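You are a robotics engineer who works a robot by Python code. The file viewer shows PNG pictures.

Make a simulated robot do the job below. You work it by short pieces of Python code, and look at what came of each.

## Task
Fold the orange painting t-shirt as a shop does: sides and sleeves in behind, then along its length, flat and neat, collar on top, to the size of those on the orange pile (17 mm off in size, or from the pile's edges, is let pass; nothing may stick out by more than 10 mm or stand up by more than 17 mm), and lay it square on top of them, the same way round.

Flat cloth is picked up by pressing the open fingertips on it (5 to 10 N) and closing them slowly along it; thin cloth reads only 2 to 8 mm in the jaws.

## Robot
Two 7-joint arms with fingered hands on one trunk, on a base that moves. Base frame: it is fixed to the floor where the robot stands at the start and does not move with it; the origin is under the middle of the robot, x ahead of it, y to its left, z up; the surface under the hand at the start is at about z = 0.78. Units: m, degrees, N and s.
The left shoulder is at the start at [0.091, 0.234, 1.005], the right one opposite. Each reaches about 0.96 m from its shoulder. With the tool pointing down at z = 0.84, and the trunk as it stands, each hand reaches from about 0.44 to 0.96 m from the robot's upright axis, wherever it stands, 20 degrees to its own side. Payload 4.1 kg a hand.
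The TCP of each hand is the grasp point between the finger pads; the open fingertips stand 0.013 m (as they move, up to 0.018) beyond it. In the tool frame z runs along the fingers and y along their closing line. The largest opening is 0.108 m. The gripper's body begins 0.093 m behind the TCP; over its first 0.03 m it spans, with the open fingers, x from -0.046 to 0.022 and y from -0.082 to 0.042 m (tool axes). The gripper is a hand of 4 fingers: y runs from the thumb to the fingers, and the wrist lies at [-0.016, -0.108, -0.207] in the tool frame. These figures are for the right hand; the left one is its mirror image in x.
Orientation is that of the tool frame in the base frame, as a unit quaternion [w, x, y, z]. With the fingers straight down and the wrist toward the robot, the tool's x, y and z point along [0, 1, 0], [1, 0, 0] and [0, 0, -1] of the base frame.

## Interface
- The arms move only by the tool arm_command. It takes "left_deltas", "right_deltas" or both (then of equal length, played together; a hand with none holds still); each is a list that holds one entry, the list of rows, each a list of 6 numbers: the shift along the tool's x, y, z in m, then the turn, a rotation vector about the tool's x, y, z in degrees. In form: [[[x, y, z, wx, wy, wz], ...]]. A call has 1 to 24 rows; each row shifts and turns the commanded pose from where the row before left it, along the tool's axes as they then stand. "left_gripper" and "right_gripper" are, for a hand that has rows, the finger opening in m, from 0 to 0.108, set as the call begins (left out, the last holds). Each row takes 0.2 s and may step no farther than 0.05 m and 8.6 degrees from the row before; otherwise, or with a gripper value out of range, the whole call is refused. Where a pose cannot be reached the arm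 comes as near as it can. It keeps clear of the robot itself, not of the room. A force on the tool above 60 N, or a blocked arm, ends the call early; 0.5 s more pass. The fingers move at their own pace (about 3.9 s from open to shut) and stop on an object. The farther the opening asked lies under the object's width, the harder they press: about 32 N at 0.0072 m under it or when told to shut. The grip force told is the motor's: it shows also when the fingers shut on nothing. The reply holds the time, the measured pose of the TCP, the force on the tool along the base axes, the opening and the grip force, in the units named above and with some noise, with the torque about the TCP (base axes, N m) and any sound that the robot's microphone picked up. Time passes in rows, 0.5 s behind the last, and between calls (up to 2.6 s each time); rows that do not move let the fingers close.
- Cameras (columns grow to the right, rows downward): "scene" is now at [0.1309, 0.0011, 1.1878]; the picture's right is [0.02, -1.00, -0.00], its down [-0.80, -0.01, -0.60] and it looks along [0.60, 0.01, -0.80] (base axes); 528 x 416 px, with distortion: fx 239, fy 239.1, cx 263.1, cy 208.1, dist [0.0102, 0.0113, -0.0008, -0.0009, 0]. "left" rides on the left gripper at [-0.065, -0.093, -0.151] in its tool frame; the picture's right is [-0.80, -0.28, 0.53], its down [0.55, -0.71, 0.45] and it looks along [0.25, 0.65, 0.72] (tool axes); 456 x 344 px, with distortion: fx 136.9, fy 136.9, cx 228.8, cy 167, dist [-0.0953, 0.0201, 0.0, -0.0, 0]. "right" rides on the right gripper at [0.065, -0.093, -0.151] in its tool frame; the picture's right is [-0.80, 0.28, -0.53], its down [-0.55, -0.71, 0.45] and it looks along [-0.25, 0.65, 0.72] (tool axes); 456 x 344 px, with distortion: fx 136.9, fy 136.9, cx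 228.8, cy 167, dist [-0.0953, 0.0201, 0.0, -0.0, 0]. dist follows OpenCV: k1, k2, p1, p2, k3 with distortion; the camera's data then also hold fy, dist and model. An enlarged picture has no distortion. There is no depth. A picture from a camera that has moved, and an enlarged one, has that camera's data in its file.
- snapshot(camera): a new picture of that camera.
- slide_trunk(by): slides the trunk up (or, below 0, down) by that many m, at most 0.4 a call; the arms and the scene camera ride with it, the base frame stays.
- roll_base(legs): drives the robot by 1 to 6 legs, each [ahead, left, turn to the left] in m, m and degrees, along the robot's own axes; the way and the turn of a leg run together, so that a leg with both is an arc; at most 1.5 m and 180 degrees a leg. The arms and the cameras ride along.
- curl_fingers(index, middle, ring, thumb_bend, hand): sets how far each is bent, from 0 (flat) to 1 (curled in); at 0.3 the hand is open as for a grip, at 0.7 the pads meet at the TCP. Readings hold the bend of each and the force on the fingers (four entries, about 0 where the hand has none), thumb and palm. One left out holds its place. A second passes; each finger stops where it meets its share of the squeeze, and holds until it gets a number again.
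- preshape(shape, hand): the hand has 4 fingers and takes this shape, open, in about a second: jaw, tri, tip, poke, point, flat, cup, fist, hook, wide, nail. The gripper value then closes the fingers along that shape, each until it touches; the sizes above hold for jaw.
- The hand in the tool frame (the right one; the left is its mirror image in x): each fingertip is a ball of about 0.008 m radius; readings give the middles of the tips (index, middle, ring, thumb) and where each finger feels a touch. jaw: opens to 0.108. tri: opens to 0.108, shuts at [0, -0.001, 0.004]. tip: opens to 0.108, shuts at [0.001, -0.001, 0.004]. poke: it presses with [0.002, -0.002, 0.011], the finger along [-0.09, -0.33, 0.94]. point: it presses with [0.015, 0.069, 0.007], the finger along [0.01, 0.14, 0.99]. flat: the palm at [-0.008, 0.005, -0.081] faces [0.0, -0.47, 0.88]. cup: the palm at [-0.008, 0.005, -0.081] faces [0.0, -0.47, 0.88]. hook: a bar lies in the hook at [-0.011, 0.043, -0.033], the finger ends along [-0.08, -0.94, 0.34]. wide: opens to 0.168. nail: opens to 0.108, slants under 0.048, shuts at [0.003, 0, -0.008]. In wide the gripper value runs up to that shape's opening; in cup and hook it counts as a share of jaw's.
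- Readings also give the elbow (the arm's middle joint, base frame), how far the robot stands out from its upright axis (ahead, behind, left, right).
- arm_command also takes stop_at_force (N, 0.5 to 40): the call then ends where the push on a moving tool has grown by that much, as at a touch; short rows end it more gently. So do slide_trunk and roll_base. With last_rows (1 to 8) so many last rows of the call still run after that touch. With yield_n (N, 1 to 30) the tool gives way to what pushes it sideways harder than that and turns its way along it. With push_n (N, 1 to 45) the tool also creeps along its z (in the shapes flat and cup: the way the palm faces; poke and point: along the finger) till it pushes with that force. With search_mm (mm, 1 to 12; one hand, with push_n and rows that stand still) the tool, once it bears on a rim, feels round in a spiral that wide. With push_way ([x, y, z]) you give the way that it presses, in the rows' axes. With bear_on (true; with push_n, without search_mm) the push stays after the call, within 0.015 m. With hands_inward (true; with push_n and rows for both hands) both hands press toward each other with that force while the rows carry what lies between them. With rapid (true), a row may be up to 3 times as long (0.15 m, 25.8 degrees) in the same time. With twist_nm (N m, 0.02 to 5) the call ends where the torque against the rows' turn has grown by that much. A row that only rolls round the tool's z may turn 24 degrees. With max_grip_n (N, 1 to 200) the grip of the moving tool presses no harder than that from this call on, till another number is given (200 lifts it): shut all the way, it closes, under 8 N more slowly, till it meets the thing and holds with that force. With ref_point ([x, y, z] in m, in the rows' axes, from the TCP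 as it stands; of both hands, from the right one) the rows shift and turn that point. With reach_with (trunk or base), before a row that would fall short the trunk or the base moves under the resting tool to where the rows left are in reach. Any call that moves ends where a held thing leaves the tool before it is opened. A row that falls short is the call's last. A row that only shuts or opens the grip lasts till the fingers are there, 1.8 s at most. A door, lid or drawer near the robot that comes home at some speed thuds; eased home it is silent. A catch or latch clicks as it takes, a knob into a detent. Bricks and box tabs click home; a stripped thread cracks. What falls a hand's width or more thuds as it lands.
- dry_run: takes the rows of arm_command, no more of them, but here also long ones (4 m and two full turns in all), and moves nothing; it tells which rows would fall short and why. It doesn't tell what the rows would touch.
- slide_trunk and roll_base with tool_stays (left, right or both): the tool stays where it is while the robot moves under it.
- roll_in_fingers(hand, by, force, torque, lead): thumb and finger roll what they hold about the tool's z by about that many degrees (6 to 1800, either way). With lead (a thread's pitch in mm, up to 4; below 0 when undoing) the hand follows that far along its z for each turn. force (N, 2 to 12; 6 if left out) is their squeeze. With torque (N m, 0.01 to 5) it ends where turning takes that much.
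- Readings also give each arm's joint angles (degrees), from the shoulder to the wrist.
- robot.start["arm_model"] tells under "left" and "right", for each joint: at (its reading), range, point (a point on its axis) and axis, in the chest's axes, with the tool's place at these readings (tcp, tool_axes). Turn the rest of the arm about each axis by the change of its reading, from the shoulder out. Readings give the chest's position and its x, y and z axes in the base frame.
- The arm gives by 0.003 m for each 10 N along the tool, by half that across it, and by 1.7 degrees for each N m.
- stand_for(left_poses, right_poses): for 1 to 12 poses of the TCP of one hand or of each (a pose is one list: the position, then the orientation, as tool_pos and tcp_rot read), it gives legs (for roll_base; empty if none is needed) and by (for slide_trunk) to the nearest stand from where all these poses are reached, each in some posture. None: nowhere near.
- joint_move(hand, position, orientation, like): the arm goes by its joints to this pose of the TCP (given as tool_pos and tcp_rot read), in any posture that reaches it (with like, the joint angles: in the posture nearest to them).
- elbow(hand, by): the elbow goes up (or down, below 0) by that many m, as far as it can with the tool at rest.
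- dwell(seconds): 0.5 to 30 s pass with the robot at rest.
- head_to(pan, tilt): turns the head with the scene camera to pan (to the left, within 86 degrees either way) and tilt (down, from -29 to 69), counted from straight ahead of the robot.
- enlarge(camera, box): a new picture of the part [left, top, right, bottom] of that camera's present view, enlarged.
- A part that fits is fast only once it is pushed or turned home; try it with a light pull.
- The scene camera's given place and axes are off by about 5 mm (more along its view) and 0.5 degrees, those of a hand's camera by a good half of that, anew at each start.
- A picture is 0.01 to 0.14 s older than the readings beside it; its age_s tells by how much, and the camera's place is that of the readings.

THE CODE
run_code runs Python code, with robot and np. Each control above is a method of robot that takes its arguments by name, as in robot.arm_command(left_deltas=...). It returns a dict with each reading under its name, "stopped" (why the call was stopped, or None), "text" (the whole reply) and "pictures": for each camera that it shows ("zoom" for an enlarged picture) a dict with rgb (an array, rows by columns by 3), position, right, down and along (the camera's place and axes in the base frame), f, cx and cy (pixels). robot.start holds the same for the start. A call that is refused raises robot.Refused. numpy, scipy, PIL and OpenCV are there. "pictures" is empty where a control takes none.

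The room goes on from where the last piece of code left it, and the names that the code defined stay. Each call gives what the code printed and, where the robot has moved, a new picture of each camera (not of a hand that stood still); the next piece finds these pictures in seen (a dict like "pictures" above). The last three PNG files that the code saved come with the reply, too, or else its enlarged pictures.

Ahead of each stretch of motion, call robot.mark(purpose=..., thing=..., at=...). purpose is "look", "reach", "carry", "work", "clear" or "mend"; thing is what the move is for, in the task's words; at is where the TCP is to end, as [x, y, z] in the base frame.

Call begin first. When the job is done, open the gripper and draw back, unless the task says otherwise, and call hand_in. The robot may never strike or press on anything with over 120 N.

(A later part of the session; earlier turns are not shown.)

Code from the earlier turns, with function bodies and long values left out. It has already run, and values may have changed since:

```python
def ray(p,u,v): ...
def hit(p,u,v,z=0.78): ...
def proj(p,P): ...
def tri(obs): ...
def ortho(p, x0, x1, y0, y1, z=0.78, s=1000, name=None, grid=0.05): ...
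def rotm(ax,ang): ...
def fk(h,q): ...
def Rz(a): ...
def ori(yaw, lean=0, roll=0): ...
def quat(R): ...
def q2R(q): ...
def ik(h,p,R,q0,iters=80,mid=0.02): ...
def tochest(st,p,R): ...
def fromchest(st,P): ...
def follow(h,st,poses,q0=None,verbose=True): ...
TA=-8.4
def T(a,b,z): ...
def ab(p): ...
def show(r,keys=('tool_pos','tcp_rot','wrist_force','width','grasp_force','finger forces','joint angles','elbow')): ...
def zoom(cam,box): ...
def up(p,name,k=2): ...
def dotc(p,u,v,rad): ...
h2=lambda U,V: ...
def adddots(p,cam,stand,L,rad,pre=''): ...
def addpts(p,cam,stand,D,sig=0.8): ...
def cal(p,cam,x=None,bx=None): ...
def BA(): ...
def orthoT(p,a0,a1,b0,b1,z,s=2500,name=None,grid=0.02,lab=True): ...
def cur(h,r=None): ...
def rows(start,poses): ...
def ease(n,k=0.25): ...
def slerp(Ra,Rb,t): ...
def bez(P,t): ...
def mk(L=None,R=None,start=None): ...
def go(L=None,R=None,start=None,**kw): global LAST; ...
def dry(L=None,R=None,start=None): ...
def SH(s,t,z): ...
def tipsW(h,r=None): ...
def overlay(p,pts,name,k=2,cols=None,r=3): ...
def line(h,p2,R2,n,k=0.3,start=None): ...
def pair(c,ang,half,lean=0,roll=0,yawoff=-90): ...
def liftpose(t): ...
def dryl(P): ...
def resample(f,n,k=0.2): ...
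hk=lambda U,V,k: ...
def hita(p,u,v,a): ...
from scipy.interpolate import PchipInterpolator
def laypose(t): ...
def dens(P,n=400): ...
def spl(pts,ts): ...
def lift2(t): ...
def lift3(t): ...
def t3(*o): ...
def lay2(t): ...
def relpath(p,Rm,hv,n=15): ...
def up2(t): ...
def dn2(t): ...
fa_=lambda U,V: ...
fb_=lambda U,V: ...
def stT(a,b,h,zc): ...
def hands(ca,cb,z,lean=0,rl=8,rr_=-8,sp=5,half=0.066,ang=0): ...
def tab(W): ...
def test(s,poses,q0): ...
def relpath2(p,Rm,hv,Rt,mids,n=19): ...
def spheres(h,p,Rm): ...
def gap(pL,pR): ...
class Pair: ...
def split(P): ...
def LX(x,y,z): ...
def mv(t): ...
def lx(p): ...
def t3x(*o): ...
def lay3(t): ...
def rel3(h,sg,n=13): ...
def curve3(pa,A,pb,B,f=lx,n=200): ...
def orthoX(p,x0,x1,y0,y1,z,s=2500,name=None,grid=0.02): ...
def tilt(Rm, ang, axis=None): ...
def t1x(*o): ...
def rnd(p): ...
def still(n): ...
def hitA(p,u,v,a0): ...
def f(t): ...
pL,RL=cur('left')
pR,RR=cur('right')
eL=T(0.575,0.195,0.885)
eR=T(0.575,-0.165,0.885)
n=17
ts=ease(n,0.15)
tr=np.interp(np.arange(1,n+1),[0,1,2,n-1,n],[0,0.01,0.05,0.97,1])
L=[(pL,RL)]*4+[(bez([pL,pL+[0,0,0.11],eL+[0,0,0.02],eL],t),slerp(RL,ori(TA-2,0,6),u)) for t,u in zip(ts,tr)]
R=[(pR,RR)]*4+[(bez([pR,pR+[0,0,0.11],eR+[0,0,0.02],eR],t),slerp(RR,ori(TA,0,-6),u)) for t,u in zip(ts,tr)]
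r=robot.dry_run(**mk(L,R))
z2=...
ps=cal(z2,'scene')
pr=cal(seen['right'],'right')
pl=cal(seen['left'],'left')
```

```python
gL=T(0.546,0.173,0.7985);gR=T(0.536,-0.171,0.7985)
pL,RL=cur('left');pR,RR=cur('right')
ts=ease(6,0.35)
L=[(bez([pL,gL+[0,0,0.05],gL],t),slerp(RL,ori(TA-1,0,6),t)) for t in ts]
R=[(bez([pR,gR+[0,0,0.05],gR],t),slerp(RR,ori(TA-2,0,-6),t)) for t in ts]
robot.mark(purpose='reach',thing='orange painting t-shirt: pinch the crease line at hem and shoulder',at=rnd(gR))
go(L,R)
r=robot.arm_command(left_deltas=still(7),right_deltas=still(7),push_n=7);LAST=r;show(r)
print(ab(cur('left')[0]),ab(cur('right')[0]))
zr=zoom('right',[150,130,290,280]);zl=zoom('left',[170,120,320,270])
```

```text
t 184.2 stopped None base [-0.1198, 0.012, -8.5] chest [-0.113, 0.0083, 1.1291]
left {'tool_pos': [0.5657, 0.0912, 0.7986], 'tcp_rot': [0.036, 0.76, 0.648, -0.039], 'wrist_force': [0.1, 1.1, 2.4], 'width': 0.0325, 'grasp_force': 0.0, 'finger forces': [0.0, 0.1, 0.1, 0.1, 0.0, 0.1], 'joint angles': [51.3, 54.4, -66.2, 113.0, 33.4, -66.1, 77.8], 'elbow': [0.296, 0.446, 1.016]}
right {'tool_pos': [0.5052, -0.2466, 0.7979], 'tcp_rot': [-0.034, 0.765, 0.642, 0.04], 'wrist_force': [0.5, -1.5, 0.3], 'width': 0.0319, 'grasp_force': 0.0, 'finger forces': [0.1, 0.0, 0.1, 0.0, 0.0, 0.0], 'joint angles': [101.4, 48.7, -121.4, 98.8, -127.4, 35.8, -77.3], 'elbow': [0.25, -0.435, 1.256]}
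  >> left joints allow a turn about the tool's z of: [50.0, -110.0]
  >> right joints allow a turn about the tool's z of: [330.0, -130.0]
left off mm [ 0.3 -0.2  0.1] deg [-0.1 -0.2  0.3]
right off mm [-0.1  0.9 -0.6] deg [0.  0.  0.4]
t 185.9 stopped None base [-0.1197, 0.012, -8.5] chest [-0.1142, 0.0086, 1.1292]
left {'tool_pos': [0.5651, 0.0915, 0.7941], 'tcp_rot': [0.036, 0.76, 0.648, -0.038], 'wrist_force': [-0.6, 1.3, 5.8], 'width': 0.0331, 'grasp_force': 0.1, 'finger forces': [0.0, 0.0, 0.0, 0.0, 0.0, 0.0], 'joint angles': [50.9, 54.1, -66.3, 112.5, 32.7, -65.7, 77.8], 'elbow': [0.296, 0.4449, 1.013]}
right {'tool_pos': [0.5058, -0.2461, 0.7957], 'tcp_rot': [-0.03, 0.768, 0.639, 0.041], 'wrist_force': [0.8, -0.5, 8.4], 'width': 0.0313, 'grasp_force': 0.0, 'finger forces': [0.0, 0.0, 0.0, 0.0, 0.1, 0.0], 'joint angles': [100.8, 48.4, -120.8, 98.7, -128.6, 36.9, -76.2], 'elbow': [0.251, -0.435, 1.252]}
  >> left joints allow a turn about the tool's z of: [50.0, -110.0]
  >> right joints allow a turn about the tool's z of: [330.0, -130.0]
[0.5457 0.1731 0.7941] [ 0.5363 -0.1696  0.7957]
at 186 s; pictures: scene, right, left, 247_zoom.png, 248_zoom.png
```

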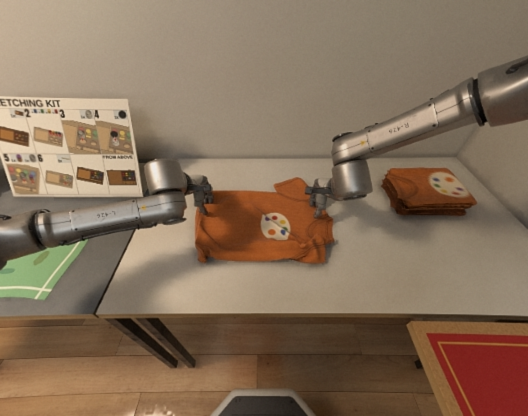

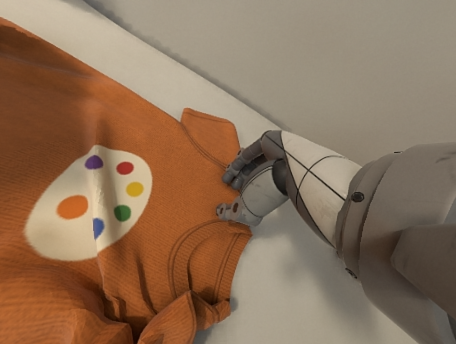

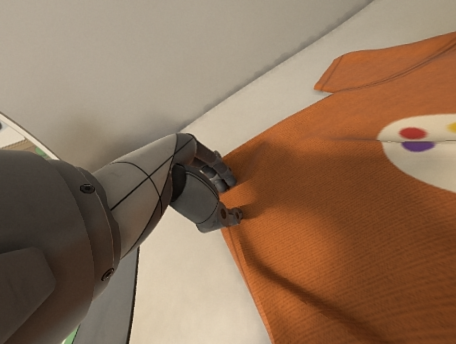

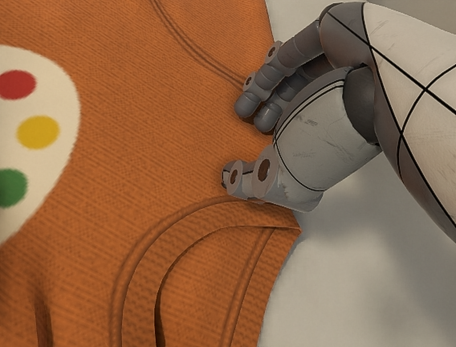

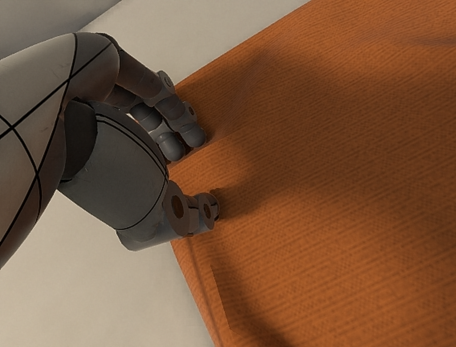

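```python
r=robot.arm_command(left_deltas=still(8),right_deltas=still(8),left_gripper=0,right_gripper=0,push_n=7,max_grip_n=11);LAST=r;show(r)
pL,RL=cur('left');pR,RR=cur('right');aL,aR=ab(pL),ab(pR);print(aL,aR)
def fl(t):
    z=0.797+(1.165-0.797)*t
    a=0.541+np.interp(t,[0,0.3,0.7,1],[0,-0.005,0.02,0.07])
    bs=-0.10*np.clip((t-0.25)/0.75,0,1)**1.5
    sp=np.interp(t,[0,0.08,0.5,1],[0,0,0.008,0.008])
    w=min(1,t*2)
    return (T(a+(aL[0]-0.541)*(1-w),aL[1]+bs+sp,z),slerp(RL,ori(TA,-15,4),t)),(T(a+(aR[0]-0.541)*(1-w),aR[1]+bs-sp,z),slerp(RR,ori(TA,-15,-4),t))
P=resample(fl,16,0.25);L=[p[0] for p in P];R=[p[1] for p in P]
dry(L,R)
zr=zoom('right',[170,150,290,260]);zl=zoom('left',[170,150,290,260])
```

```text
t 190.0 stopped None base [-0.1198, 0.012, -8.5] chest [-0.1144, 0.0087, 1.1291]
left {'tool_pos': [0.5658, 0.0912, 0.7949], 'tcp_rot': [0.036, 0.76, 0.648, -0.038], 'wrist_force': [-2.9, 0.7, 7.3], 'width': 0.0, 'grasp_force': 11.3, 'finger forces': [0.0, 0.0, 0.0, 0.1, 0.1, 0.1], 'joint angles': [51.0, 54.1, -66.3, 112.4, 32.9, -65.7, 77.7], 'elbow': [0.296, 0.4449, 1.013]}
right {'tool_pos': [0.5055, -0.2457, 0.7961], 'tcp_rot': [-0.032, 0.768, 0.639, 0.041], 'wrist_force': [0.4, 1.1, 7.1], 'width': 0.0, 'grasp_force': 10.8, 'finger forces': [0.1, 0.0, 0.1, 0.0, 0.0, 0.0], 'joint angles': [100.9, 48.4, -120.9, 98.6, -128.0, 36.5, -76.6], 'elbow': [0.251, -0.434, 1.252]}
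  >> left joints allow a turn about the tool's z of: [50.0, -110.0]
  >> right joints allow a turn about the tool's z of: [330.0, -130.0]
[0.5464 0.1729 0.7949] [ 0.536  -0.1692  0.7961]
every row is in reach
left fingertips at the last pose, as now bent (base frame): [[0.618, -0.02, 1.159], [0.624, -0.001, 1.158], [0.621, 0.016, 1.16], [0.606, -0.009, 1.155]]
right fingertips at the last pose, as now bent (base frame): [[0.57, -0.355, 1.159], [0.57, -0.374, 1.158], [0.563, -0.391, 1.16], [0.557, -0.361, 1.154]]
at 190 s; pictures: scene, right, left, 252_zoom.png, 253_zoom.png
```

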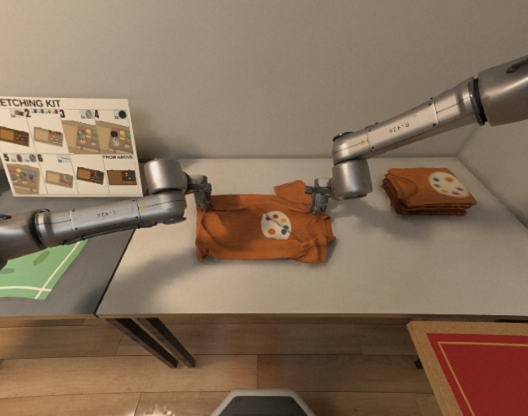

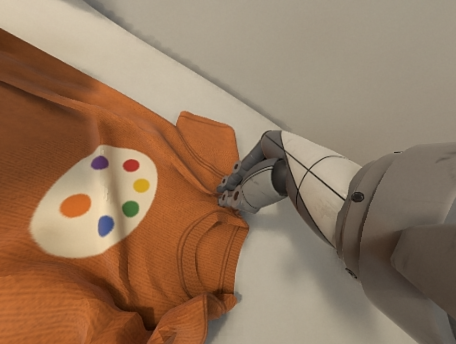

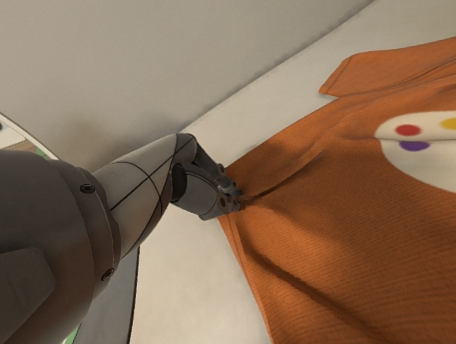

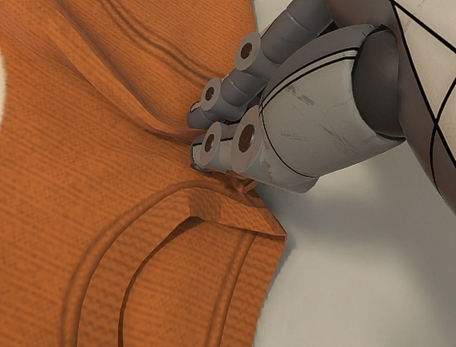

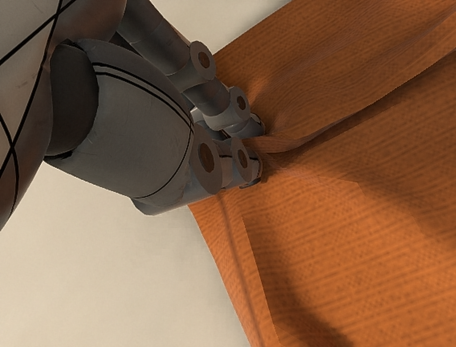

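```python
def fl(t):
    z=0.797+(1.165-0.797)*t
    a=0.541+np.interp(t,[0,0.3,0.7,1],[0,-0.005,0.02,0.07])
    bs=-0.10*np.clip((t-0.25)/0.75,0,1)**1.5
    sp=np.interp(t,[0,0.08,0.5,1],[0,0,0.004,0.004])
    w=min(1,t*2)
    return (T(a+(aL[0]-0.541)*(1-w),aL[1]+bs+sp,z),slerp(RL,ori(TA,-15,4),t)),(T(a+(aR[0]-0.541)*(1-w),aR[1]+bs-sp,z),slerp(RR,ori(TA,-15,-4),t))
P=resample(fl,16,0.25);L=[p[0] for p in P];R=[p[1] for p in P]
robot.mark(purpose='work',thing='orange painting t-shirt: fold the first side behind along its crease',at=rnd(R[-1][0]))
go(L,R)
z2=zoom('scene',[200,50,440,270])
```

```text
t 194.5 stopped None base [-0.1198, 0.012, -8.5] chest [-0.1131, 0.0074, 1.1287]
left {'tool_pos': [0.6162, -0.014, 1.1622], 'tcp_rot': [0.118, 0.756, 0.641, 0.058], 'wrist_force': [-2.4, -0.6, -1.3], 'width': 0.0, 'grasp_force': 11.1, 'finger forces': [0.0, 0.0, 0.0, 0.0, 0.0, 0.0], 'joint angles': [86.8, 48.1, -56.1, 106.5, 51.8, -87.0, 73.2], 'elbow': [0.37, 0.341, 1.198]}
right {'tool_pos': [0.5664, -0.3597, 1.1613], 'tcp_rot': [0.073, 0.748, 0.65, 0.112], 'wrist_force': [0.4, 0.4, -1.1], 'width': 0.0, 'grasp_force': 11.6, 'finger forces': [0.0, 0.1, 0.1, 0.0, 0.0, 0.1], 'joint angles': [125.5, 72.4, -117.0, 87.3, -85.3, 40.3, -136.1], 'elbow': [0.102, -0.505, 1.373]}
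  >> left joints allow a turn about the tool's z of: [140.0, -130.0]
  >> right joints allow a turn about the tool's z of: [150.0, -20.0]
left off mm [ 0.5 -0.8 -2.8] deg [ 0.3  0.3 -0.5]
right off mm [ 1.9 -0.2 -3.7] deg [ 0.3  0.2 -0.1]
at 195 s; pictures: scene, right, left, 256_zoom.png
```

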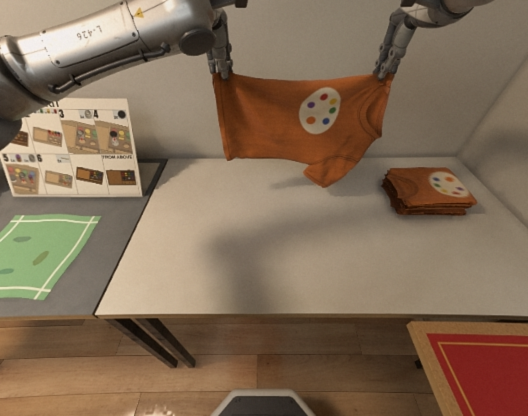

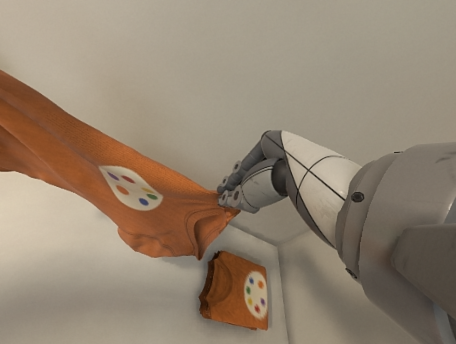

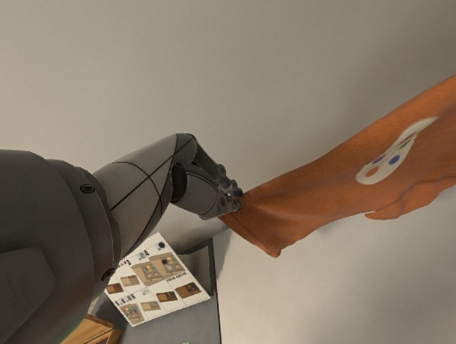

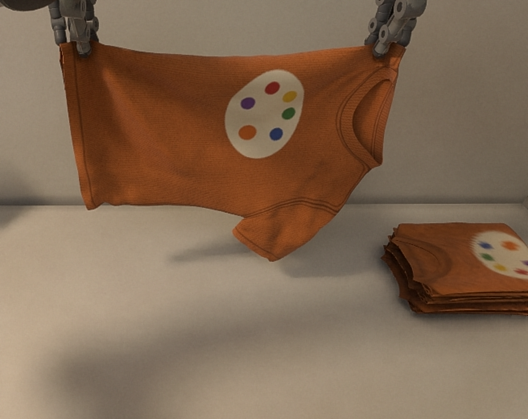

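```python
ps=cal(z2,'scene');pr=cal(zoom('right',[60,120,260,280]),'right');pl=cal(zoom('left',[210,70,456,270]),'left')
up(ps,'/tmp/a.png');up(pr,'/tmp/b.png');up(pl,'/tmp/c.png')
```

```text
at 195 s; pictures: a.png, b.png, c.png
```

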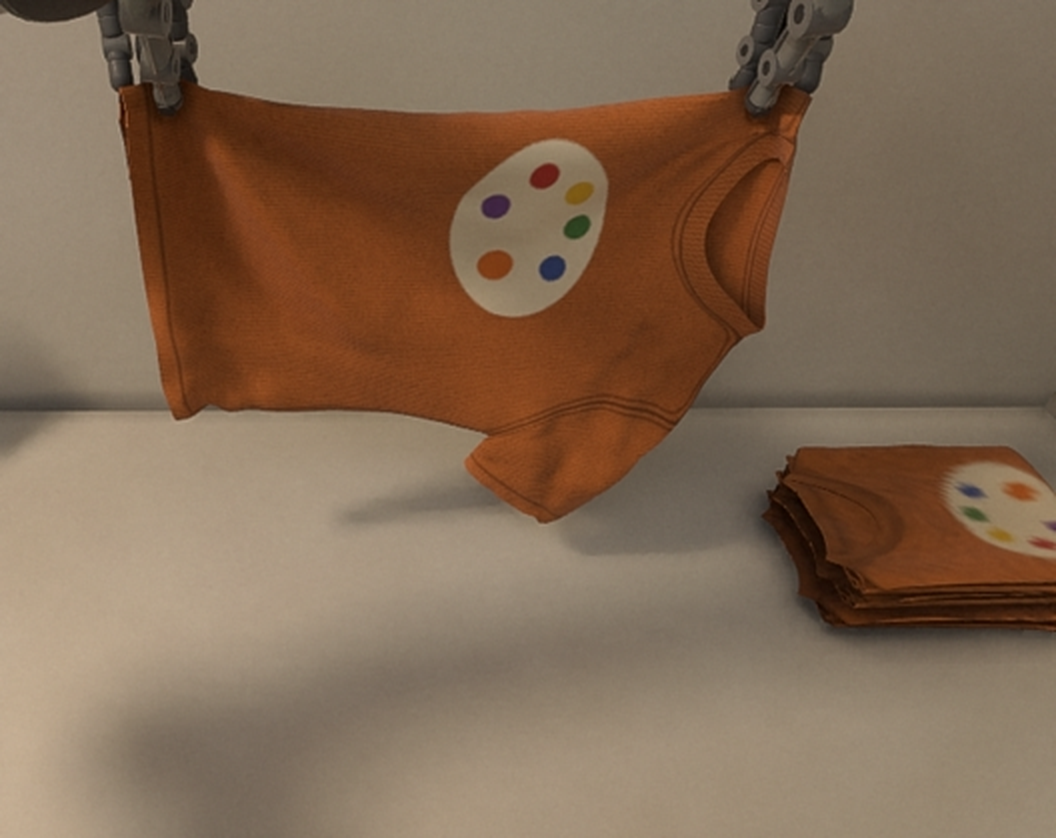

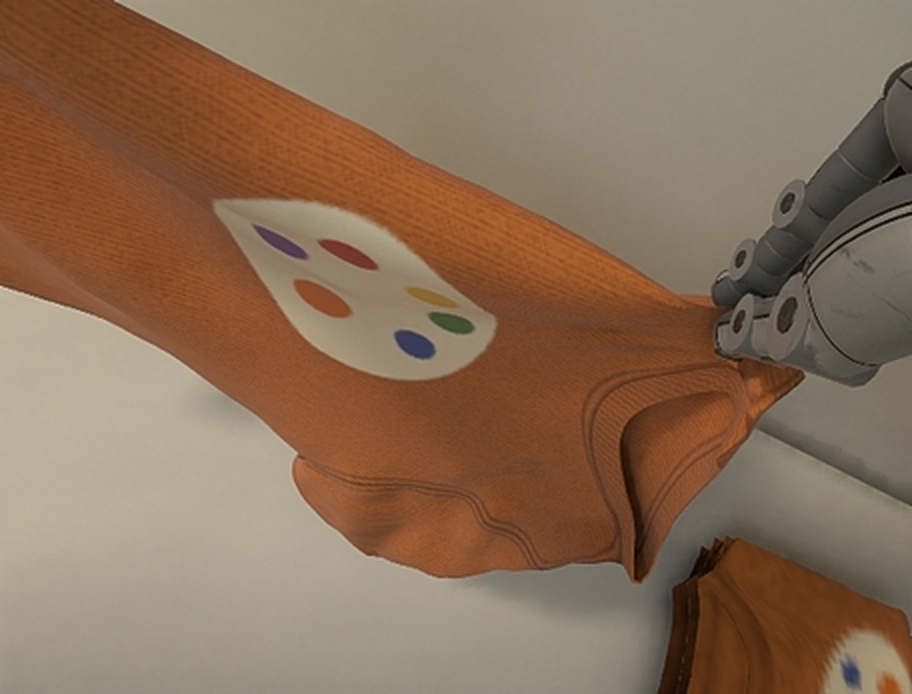

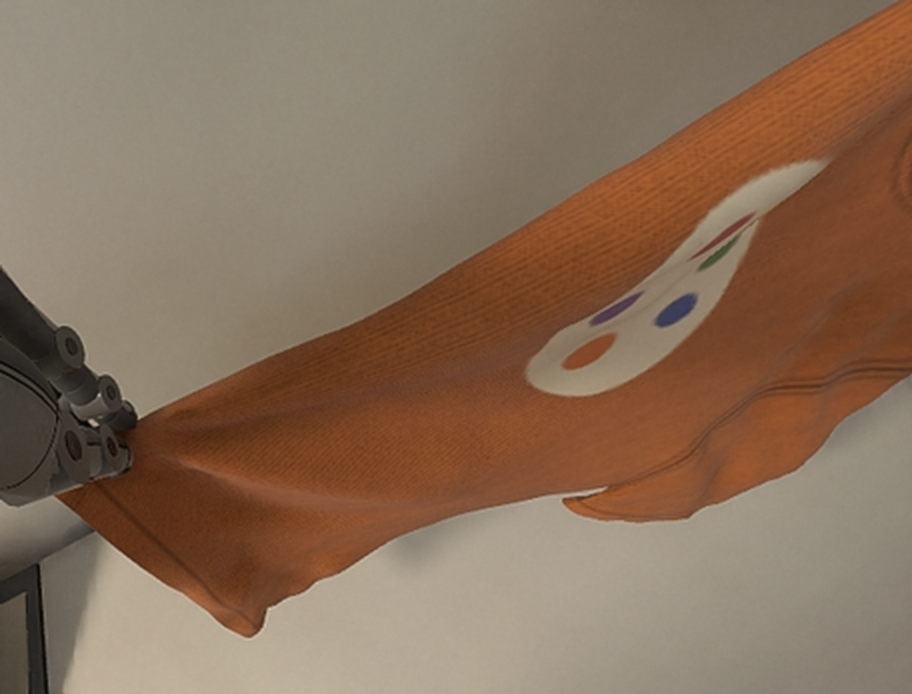

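```python
print('green',t3((ps,577,227),(pr,451,323)),'orange',t3((ps,493,264),(pr,323,299),(pl,589,351)),'sleeve low',t3((ps,466,460),(pl,563,501)),'hemA',t3((ps,180,419),(pl,252,637)))
print(hitA(ps,545,522,0.60))
bL=ab(cur('left')[0])[1];bR=ab(cur('right')[0])[1];print(bL,bR,bL-bR)
bc=(bL+bR)/2;HS=0.180
L=line('left',T(0.75,bc+HS,1.168),ori(TA,-20,4),8,0.4);R=line('right',T(0.75,bc-HS,1.168),ori(TA,-20,-4),8,0.4)
r=robot.dry_run(**mk(L,R));print(r['text'])
if 'every row is in reach' in r['text']:
    go(L,R)
    z2=zoom('scene',[200,30,420,230])
```

```text
green (array([ 0.6099, -0.1804,  1.0728]), array([0.4, 0.4])) orange (array([ 0.6091, -0.1298,  1.0476]), array([1.3, 1. , 0.9])) sleeve low (array([ 0.6098, -0.1295,  0.8827]), array([0.1, 0.1])) hemA (array([0.5929, 0.095 , 0.9348]), array([1.5, 1.5]))
[ 0.6    -1.4325 -0.4607]
0.0761665495386762 -0.27309983078903693 0.3492663803277131
every row is in reach
left fingertips at the last pose, as now bent (base frame): [[0.755, -0.039, 1.165], [0.759, -0.019, 1.164], [0.759, -0.002, 1.166], [0.745, -0.028, 1.16]]
right fingertips at the last pose, as now bent (base frame): [[0.706, -0.377, 1.166], [0.706, -0.395, 1.164], [0.699, -0.412, 1.167], [0.694, -0.382, 1.16]]
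t 197.1 stopped None base [-0.1198, 0.012, -8.5] chest [-0.1124, 0.007, 1.1279]
left {'tool_pos': [0.7537, -0.0288, 1.1676], 'tcp_rot': [0.154, 0.747, 0.64, 0.088], 'wrist_force': [-0.8, -1.0, -1.5], 'width': 0.0, 'grasp_force': 10.9, 'finger forces': [0.1, 0.1, 0.1, 0.0, 0.0, 0.0], 'joint angles': [89.8, 38.5, -60.1, 76.6, 46.5, -69.7, 60.6], 'elbow': [0.384, 0.275, 1.196]}
right {'tool_pos': [0.7012, -0.3844, 1.1679], 'tcp_rot': [0.11, 0.74, 0.649, 0.137], 'wrist_force': [1.2, 1.3, -1.2], 'width': 0.0, 'grasp_force': 11.6, 'finger forces': [0.1, 0.0, 0.0, 0.0, 0.0, 0.0], 'joint angles': [112.2, 58.3, -109.9, 57.4, -73.3, 34.8, -156.2], 'elbow': [0.196, -0.46, 1.326]}
  >> left joints allow a turn about the tool's z of: [70.0, -70.0]
  >> right joints allow a turn about the tool's z of: [80.0, 0.0]
left off mm [-0.2  0.1 -0.4] deg [-0.  -0.1  0.3]
right off mm [-0.1  0.6 -0.1] deg [-0.3  0.1  0.1]
at 198 s; pictures: scene, right, left, 262_zoom.png
```

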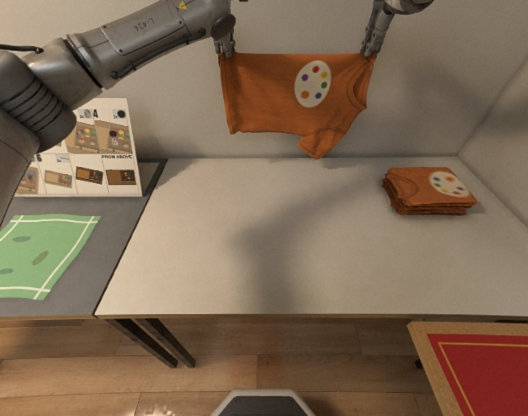

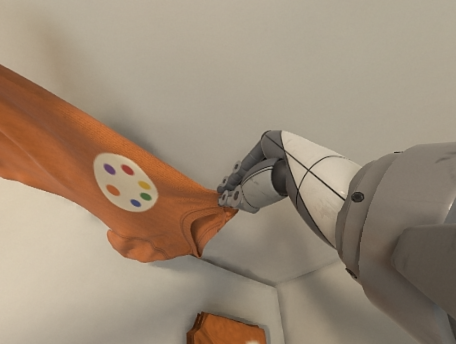

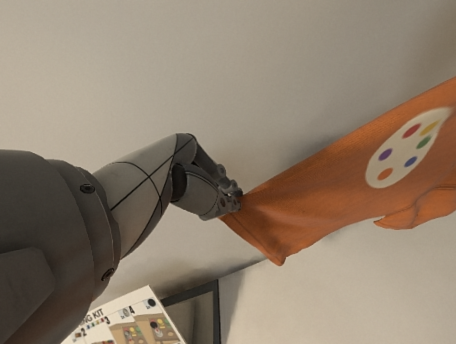

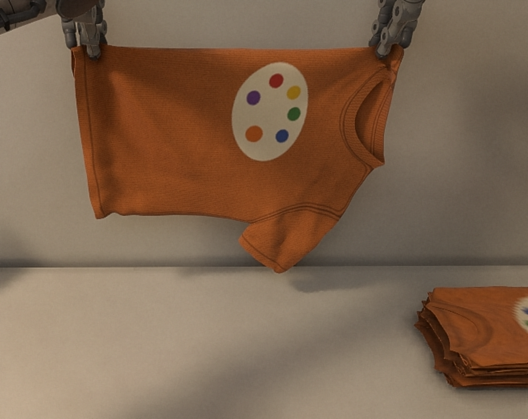

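```python
ps=cal(z2,'scene');pr=cal(seen['right'],'right');pl=cal(seen['left'],'left')
def t1(*o):
    X,e=tri(list(o));return ab(X).round(4),np.round(np.array(e)*1000,1)
print('green',t1((ps,293.5,114),(pr,147,196.5)),'orange',t1((ps,254,133.5),(pr,113,191),(pl,385,174)),'purple',t1((ps,253.5,97.5),(pr,109,169),(pl,385.5,153.5)))
for n,uv in [('sleeve tip',(280,273)),('hemA',(98,219)),('crease mid',(240,48)),('crease g',(300,49)),('collar A',(384,165)),('collar B',(389,66))]:
    print(n,hitA(ps,*uv,0.75))
key=np.array([[0.75,1.168],[0.748,1.14],[0.725,1.105],[0.66,1.04],[0.52,0.91],[0.43,0.835],[0.385,0.808]])
sk=np.r_[0,np.cumsum(np.linalg.norm(np.diff(key,axis=0),axis=1))];sk/=sk[-1]
ip=PchipInterpolator(sk,key)
def f(t):
    a,z=ip(t);le=np.interp(t,[0,0.5,1],[-20,-20,-20])
    return (T(a,bc+HS,z),ori(TA,le,4)),(T(a,bc-HS,z),ori(TA,le,-4))
P=resample(f,20,0.15);L=[p[0] for p in P];R=[p[1] for p in P]
dry(L,R)
```

```text
green (array([ 0.749 , -0.1805,  1.0805]), array([0.4, 0.4])) orange (array([ 0.7439, -0.1291,  1.057 ]), array([0.3, 0.3, 0.1])) purple (array([ 0.739 , -0.122 ,  1.1057]), array([0.8, 0.4, 0.7]))
sleeve tip [ 0.75   -0.203   0.8198]
hemA [0.75   0.1022 0.9237]
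crease mid [ 0.75   -0.0999  1.1586]
crease g [ 0.75   -0.1749  1.1571]
collar A [ 0.75   -0.3245  1.0094]
collar B [ 0.75   -0.2916  1.1377]
every row is in reach
left fingertips at the last pose, as now bent (base frame): [[0.394, 0.014, 0.805], [0.399, 0.033, 0.804], [0.398, 0.051, 0.806], [0.385, 0.025, 0.8]]
right fingertips at the last pose, as now bent (base frame): [[0.346, -0.325, 0.805], [0.346, -0.343, 0.803], [0.339, -0.36, 0.806], [0.334, -0.33, 0.799]]
at 199 s; pictures: scene
```

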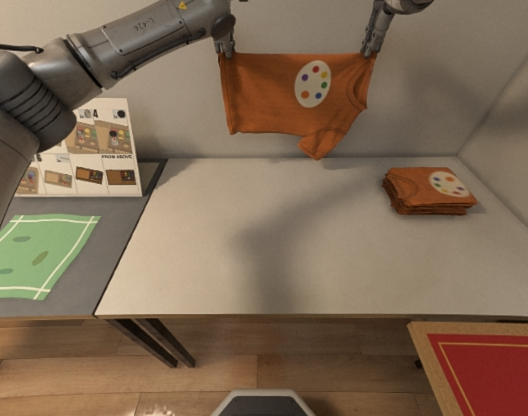

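```python
robot.mark(purpose='work',thing='orange painting t-shirt: lay it face down with the first side folded on its back',at=rnd(R[-1][0]))
go(L,R)
z2=zoom('scene',[190,140,420,290])
```

```text
t 204.1 stopped None base [-0.1198, 0.012, -8.5] chest [-0.115, 0.0074, 1.1283]
left {'tool_pos': [0.3927, 0.0248, 0.8081], 'tcp_rot': [0.154, 0.75, 0.637, 0.086], 'wrist_force': [0.4, -2.0, 0.0], 'width': 0.0, 'grasp_force': 11.2, 'finger forces': [0.0, 0.1, 0.0, 0.0, 0.1, 0.1], 'joint angles': [42.8, 45.0, -83.8, 136.8, -12.0, -94.7, 97.7], 'elbow': [0.272, 0.414, 0.933]}
right {'tool_pos': [0.341, -0.3328, 0.8073], 'tcp_rot': [0.108, 0.74, 0.65, 0.138], 'wrist_force': [1.6, 0.5, -1.1], 'width': 0.0, 'grasp_force': 11.4, 'finger forces': [0.1, 0.0, 0.0, 0.0, 0.0, 0.1], 'joint angles': [20.0, 73.9, -35.6, 137.8, -163.6, 62.9, -105.3], 'elbow': [-0.028, -0.606, 1.027]}
  >> left joints allow a turn about the tool's z of: [250.0, -60.0]
  >> right joints allow a turn about the tool's z of: [10.0, -50.0]
left off mm [-0.1  0.4  0.1] deg [-0.1  0.1 -0.2]
right off mm [ 0.8 -1.1 -0.7] deg [-0.1  0.2  0.3]
at 204 s; pictures: scene, right, left, 267_zoom.png
```

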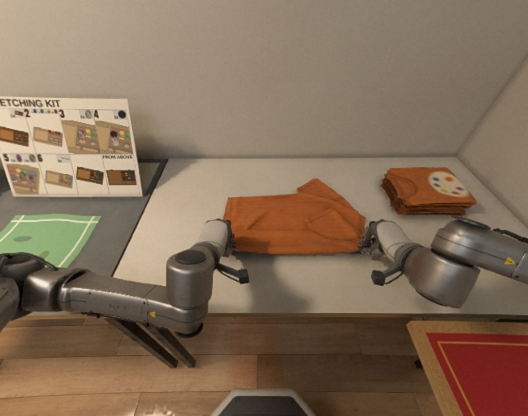

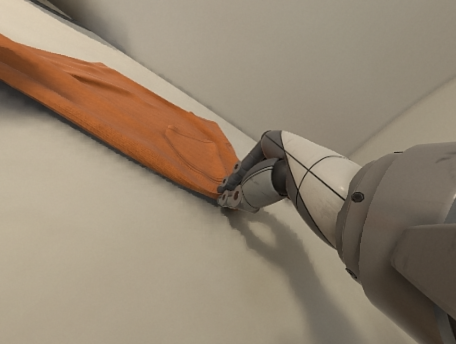

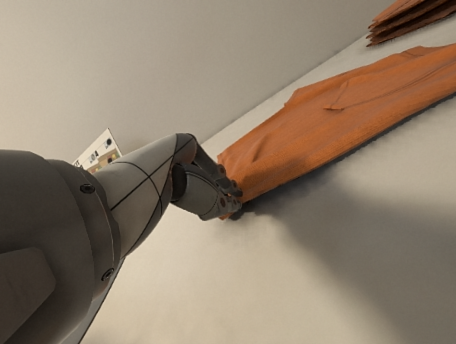

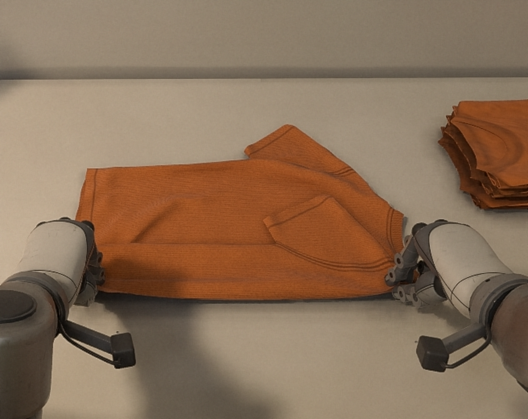

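```python
ps=cal(z2,'scene')
orthoT(ps,0.34,0.76,-0.37,0.16,0.784,s=1900,name='/tmp/c.png')
```

```text
at 204 s; pictures: c.png
```

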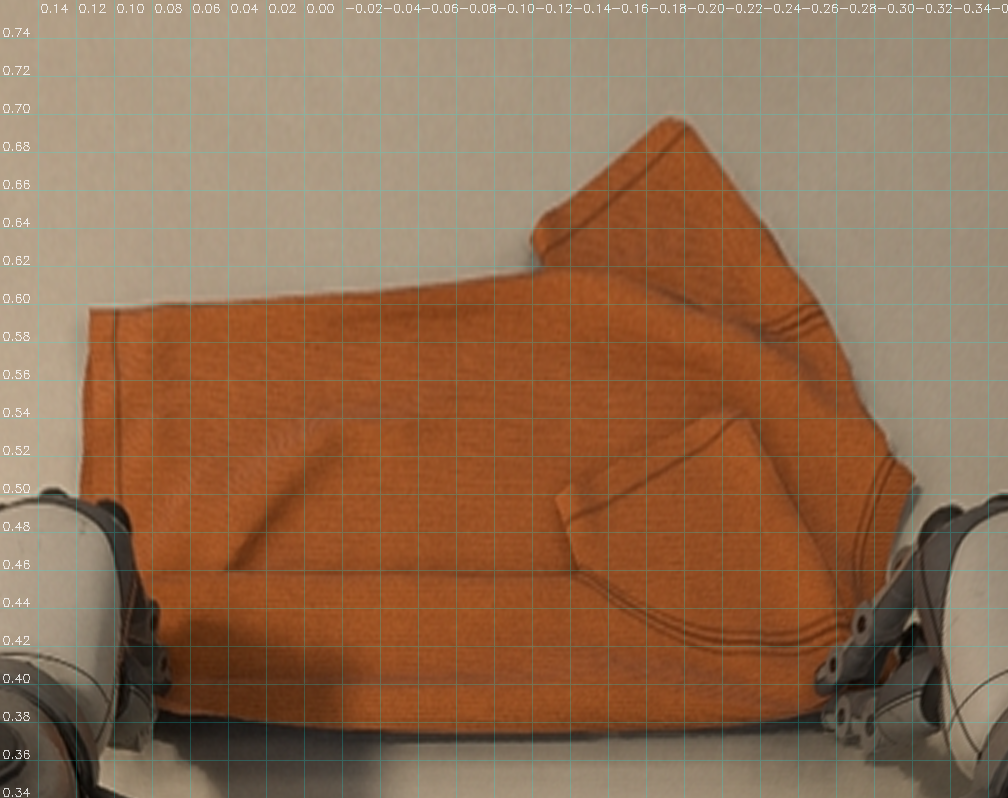

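```python
pL,RL=cur('left');pR,RR=cur('right')
eL=T(0.565,0.082,0.875);eR=T(0.655,-0.19,0.875)
n=11;ts=ease(n,0.25)
L=[(pL,RL)]*4+[(bez([pL,pL+[0,0,0.10],eL+[0,0,0.01],eL],t),slerp(RL,ori(TA,0,6),min(1,1.4*t))) for t in ts]
R=[(pR,RR)]*4+[(bez([pR,pR+[0,0,0.10],eR+[0,0,0.01],eR],t),slerp(RR,ori(TA,0,-6),min(1,1.4*t))) for t in ts]
r=robot.dry_run(**mk(L,R));print(r['text'])
if 'every row is in reach' in r['text']:
    robot.mark(purpose='reach',thing='orange painting t-shirt: hem corner and cuff of the second side',at=rnd(eR))
    go(L,R,left_gripper=0.028,right_gripper=0.028)
    z2=zoom('scene',[200,150,400,280])
```

```text
Traceback (most recent call last):
  File "code97", line 7, in <module>
    r=robot.dry_run(**mk(L,R));print(r['text'])
                      ~~^^^^^
  File "code14", line 24, in mk
    a=np.array(rw);assert np.linalg.norm(a[:,:3],axis=1).max()<0.05 and np.linalg.norm(a[:,3:],axis=1).max()<8.6,(h,np.linalg.norm(a[:,:3],axis=1).max(),np.linalg.norm(a[:,3:],axis=1).max())
                          ^^^^^^^^^^^^^^^^^^^^^^^^^^^^^^^^^^^^^^^^^^^^^^^^^^^^^^^^^^^^^^^^^^^^^^^^^^^^^^^^^^^^^^
AssertionError: ('right', np.float64(0.05132560758968071), np.float64(3.3713723751307745))
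at 204 s; pictures: none, as the robot has not moved
```

```python
n=13;ts=ease(n,0.25)
L=[(pL,RL)]*4+[(bez([pL,pL+[0,0,0.10],eL+[0,0,0.01],eL],t),slerp(RL,ori(TA,0,6),min(1,1.4*t))) for t in ts]
R=[(pR,RR)]*4+[(bez([pR,pR+[0,0,0.10],eR+[0,0,0.01],eR],t),slerp(RR,ori(TA,0,-6),min(1,1.4*t))) for t in ts]
r=robot.dry_run(**mk(L,R));print(r['text'])
if 'every row is in reach' in r['text']:
    robot.mark(purpose='reach',thing='orange painting t-shirt: hem corner and cuff of the second side',at=rnd(eR))
    go(L,R,left_gripper=0.028,right_gripper=0.028)
    z2=zoom('scene',[200,150,400,280])
```

```text
every row is in reach
left fingertips at the last pose, as now bent (base frame): [[0.57, -0.011, 0.872], [0.575, 0.008, 0.87], [0.576, 0.025, 0.872], [0.561, 0.0, 0.871]]
right fingertips at the last pose, as now bent (base frame): [[0.624, -0.277, 0.874], [0.624, -0.295, 0.872], [0.617, -0.311, 0.874], [0.611, -0.282, 0.872]]
t 208.8 stopped None base [-0.1197, 0.012, -8.5] chest [-0.1126, 0.0076, 1.1272]
left {'tool_pos': [0.5713, -0.0007, 0.8751], 'tcp_rot': [0.034, 0.755, 0.653, -0.04], 'wrist_force': [-1.0, 0.6, 1.3], 'width': 0.0293, 'grasp_force': 0.0, 'finger forces': [0.0, 0.0, 0.1, 0.1, 0.1, 0.0], 'joint angles': [61.5, 44.3, -63.0, 111.3, 39.5, -79.4, 79.7], 'elbow': [0.346, 0.37, 1.033]}
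right {'tool_pos': [0.6205, -0.2841, 0.8768], 'tcp_rot': [-0.033, 0.756, 0.652, 0.041], 'wrist_force': [0.3, -0.2, 0.2], 'width': 0.0284, 'grasp_force': 0.1, 'finger forces': [0.0, 0.0, 0.0, 0.1, 0.1, 0.1], 'joint angles': [61.4, 45.2, -43.4, 75.3, -126.9, 68.0, -141.9], 'elbow': [0.22, -0.478, 1.046]}
  >> left joints allow a turn about the tool's z of: [220.0, -100.0]
  >> right joints allow a turn about the tool's z of: [110.0, -20.0]
left off mm [0.4 0.7 0.1] deg [-0.   0.1  0.1]
right off mm [ 0.3 -0.5  1.8] deg [ 0.  -0.2 -0.1]
at 209 s; pictures: scene, right, left, 271_zoom.png
```

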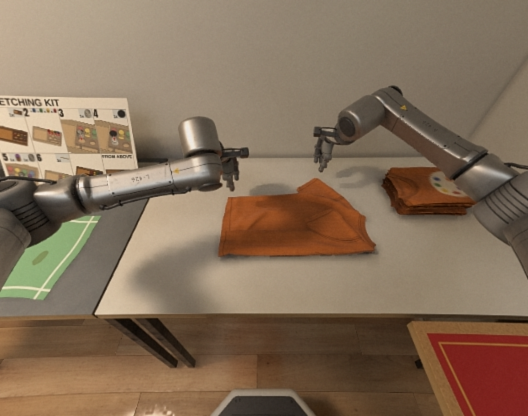

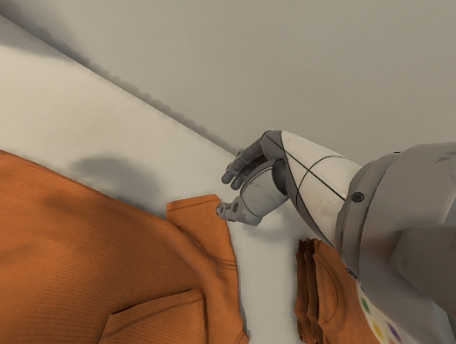

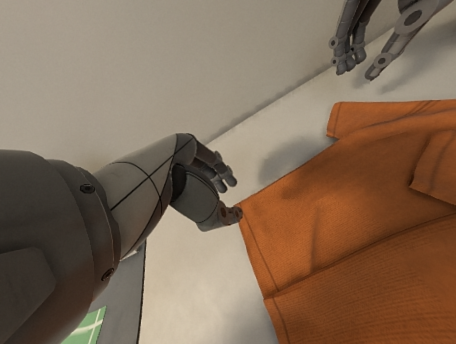

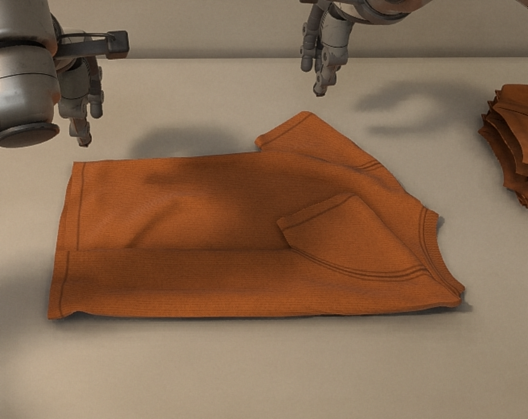

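```python
ps=cal(z2,'scene');pr=cal(seen['right'],'right');pl=cal(seen['left'],'left')
orthoT(pr,0.46,0.74,-0.36,-0.04,0.785,s=2800,name='/tmp/a.png')
orthoT(pl,0.40,0.72,-0.22,0.16,0.785,s=2400,name='/tmp/b.png')
orthoT(ps,0.34,0.74,-0.37,0.16,0.785,s=1950,name='/tmp/c.png')
```

```text
at 209 s; pictures: a.png, b.png, c.png
```

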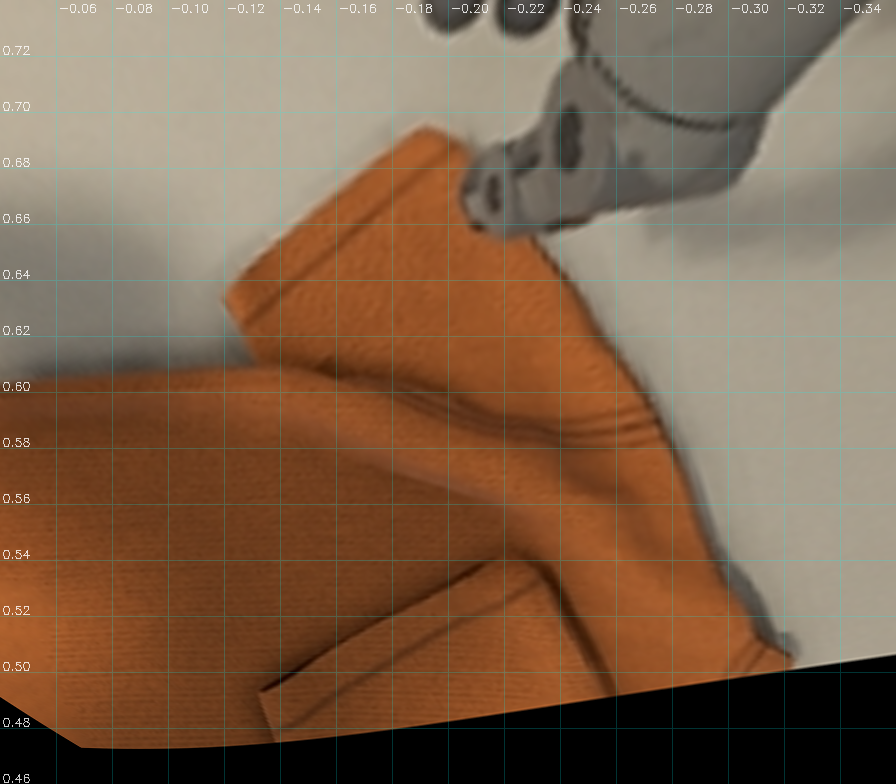

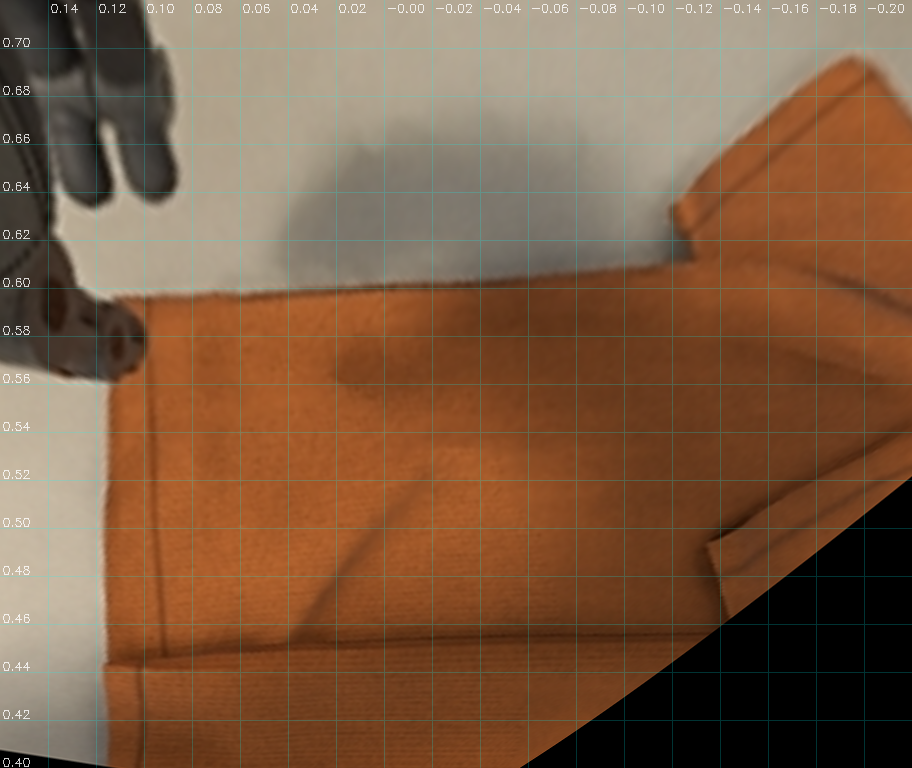

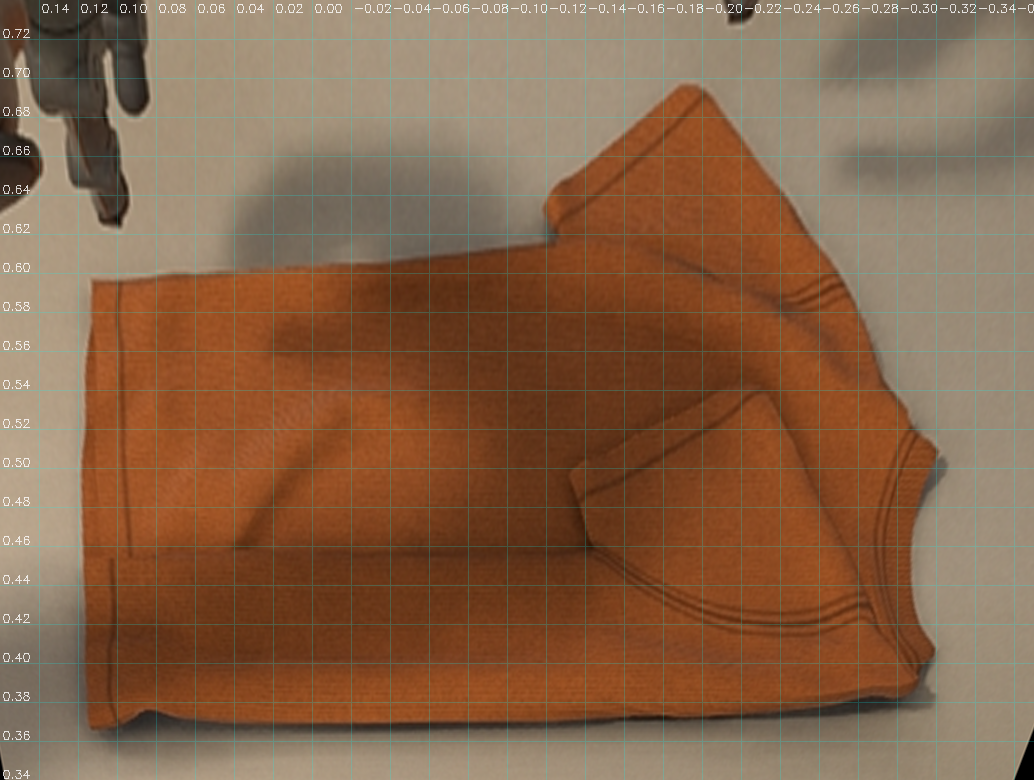

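```python
gL=T(0.581,0.079,0.7985);gR=T(0.657,-0.193,0.7985)
pL,RL=cur('left');pR,RR=cur('right')
n=13;ts=ease(n,0.25);tr=np.interp(np.arange(1,n+1),[0,1,12,13],[0,0.06,0.99,1])
L=[(bez([pL,gL+[0,0,0.07],gL+[0,0,0.04],gL],t),slerp(RL,ori(TA-90,0,-3),u)) for t,u in zip(ts,tr)]
R=[(bez([pR,gR+[0,0,0.07],gR+[0,0,0.04],gR],t),slerp(RR,ori(TA,0,-4),t)) for t in ts]
r=robot.dry_run(**mk(L,R));print(r['text'],gap(L[-1],R[-1]))
if 'every row is in reach' in r['text']:
    robot.mark(purpose='reach',thing='orange painting t-shirt: pinch hem corner and cuff of the second side',at=rnd(gR))
    go(L,R)
    r=robot.arm_command(left_deltas=still(7),right_deltas=still(7),push_n=7);LAST=r;show(r)
    print(ab(cur('left')[0]),ab(cur('right')[0]))
    zr=zoom('right',[150,130,290,280]);zl=zoom('left',[170,120,320,270])
```

```text
every row is in reach
left fingertips at the last pose, as now bent (base frame): [[0.575, -0.027, 0.794], [0.594, -0.03, 0.795], [0.612, -0.033, 0.8], [0.592, 0.016, 0.796]]
right fingertips at the last pose, as now bent (base frame): [[0.645, -0.283, 0.795], [0.642, -0.3, 0.794], [0.639, -0.317, 0.797], [0.599, -0.285, 0.795]] 0.17363073004513638
t 212.4 stopped None base [-0.1198, 0.012, -8.5] chest [-0.1124, 0.0075, 1.1282]
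left {'tool_pos': [0.5866, -0.0071, 0.7994], 'tcp_rot': [0.0, 0.997, -0.072, 0.026], 'wrist_force': [-2.0, 0.1, -5.2], 'width': 0.0293, 'grasp_force': 0.1, 'finger forces': [0.1, 0.1, 0.1, 0.0, 0.0, 0.0], 'joint angles': [67.0, 41.5, -65.1, 82.8, 100.4, -57.6, -45.8], 'elbow': [0.363, 0.342, 1.057]}
right {'tool_pos': [0.6216, -0.2872, 0.7985], 'tcp_rot': [-0.021, 0.757, 0.652, 0.029], 'wrist_force': [0.6, 0.2, 0.0], 'width': 0.0284, 'grasp_force': 0.2, 'finger forces': [0.1, 0.0, 0.0, 0.0, 0.0, 0.0], 'joint angles': [56.9, 42.1, -45.9, 72.0, -132.2, 61.9, -141.8], 'elbow': [0.215, -0.468, 1.011]}
  >> left joints allow a turn about the tool's z of: [70.0, -200.0]
  >> right joints allow a turn about the tool's z of: [100.0, -20.0]
left off mm [ 0.3 -0.4  0.9] deg [ 0.2 -0.   0.1]
right off mm [-0.2 -0.3  0. ] deg [ 0.  -0.4 -0.1]
t 214.3 stopped None base [-0.1198, 0.012, -8.5] chest [-0.1151, 0.008, 1.1283]
left {'tool_pos': [0.5869, -0.0083, 0.7941], 'tcp_rot': [0.005, 0.997, -0.072, 0.026], 'wrist_force': [-3.3, 0.4, 6.7], 'width': 0.0273, 'grasp_force': 0.1, 'finger forces': [0.0, 0.0, 0.0, 0.0, 0.1, 0.0], 'joint angles': [66.3, 40.8, -64.6, 81.4, 100.7, -57.6, -47.1], 'elbow': [0.362, 0.338, 1.051]}
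right {'tool_pos': [0.6216, -0.2861, 0.7942], 'tcp_rot': [-0.019, 0.756, 0.653, 0.03], 'wrist_force': [0.2, -1.0, 7.0], 'width': 0.0281, 'grasp_force': 0.0, 'finger forces': [0.0, 0.1, 0.0, 0.1, 0.0, 0.0], 'joint angles': [56.7, 41.6, -46.1, 71.2, -132.5, 61.1, -142.0], 'elbow': [0.216, -0.465, 1.008]}
  >> left joints allow a turn about the tool's z of: [70.0, -200.0]
  >> right joints allow a turn about the tool's z of: [100.0, -20.0]
[0.5818 0.0775 0.7941] [ 0.6567 -0.1922  0.7942]
at 214 s; pictures: scene, right, left, 276_zoom.png, 277_zoom.png
```

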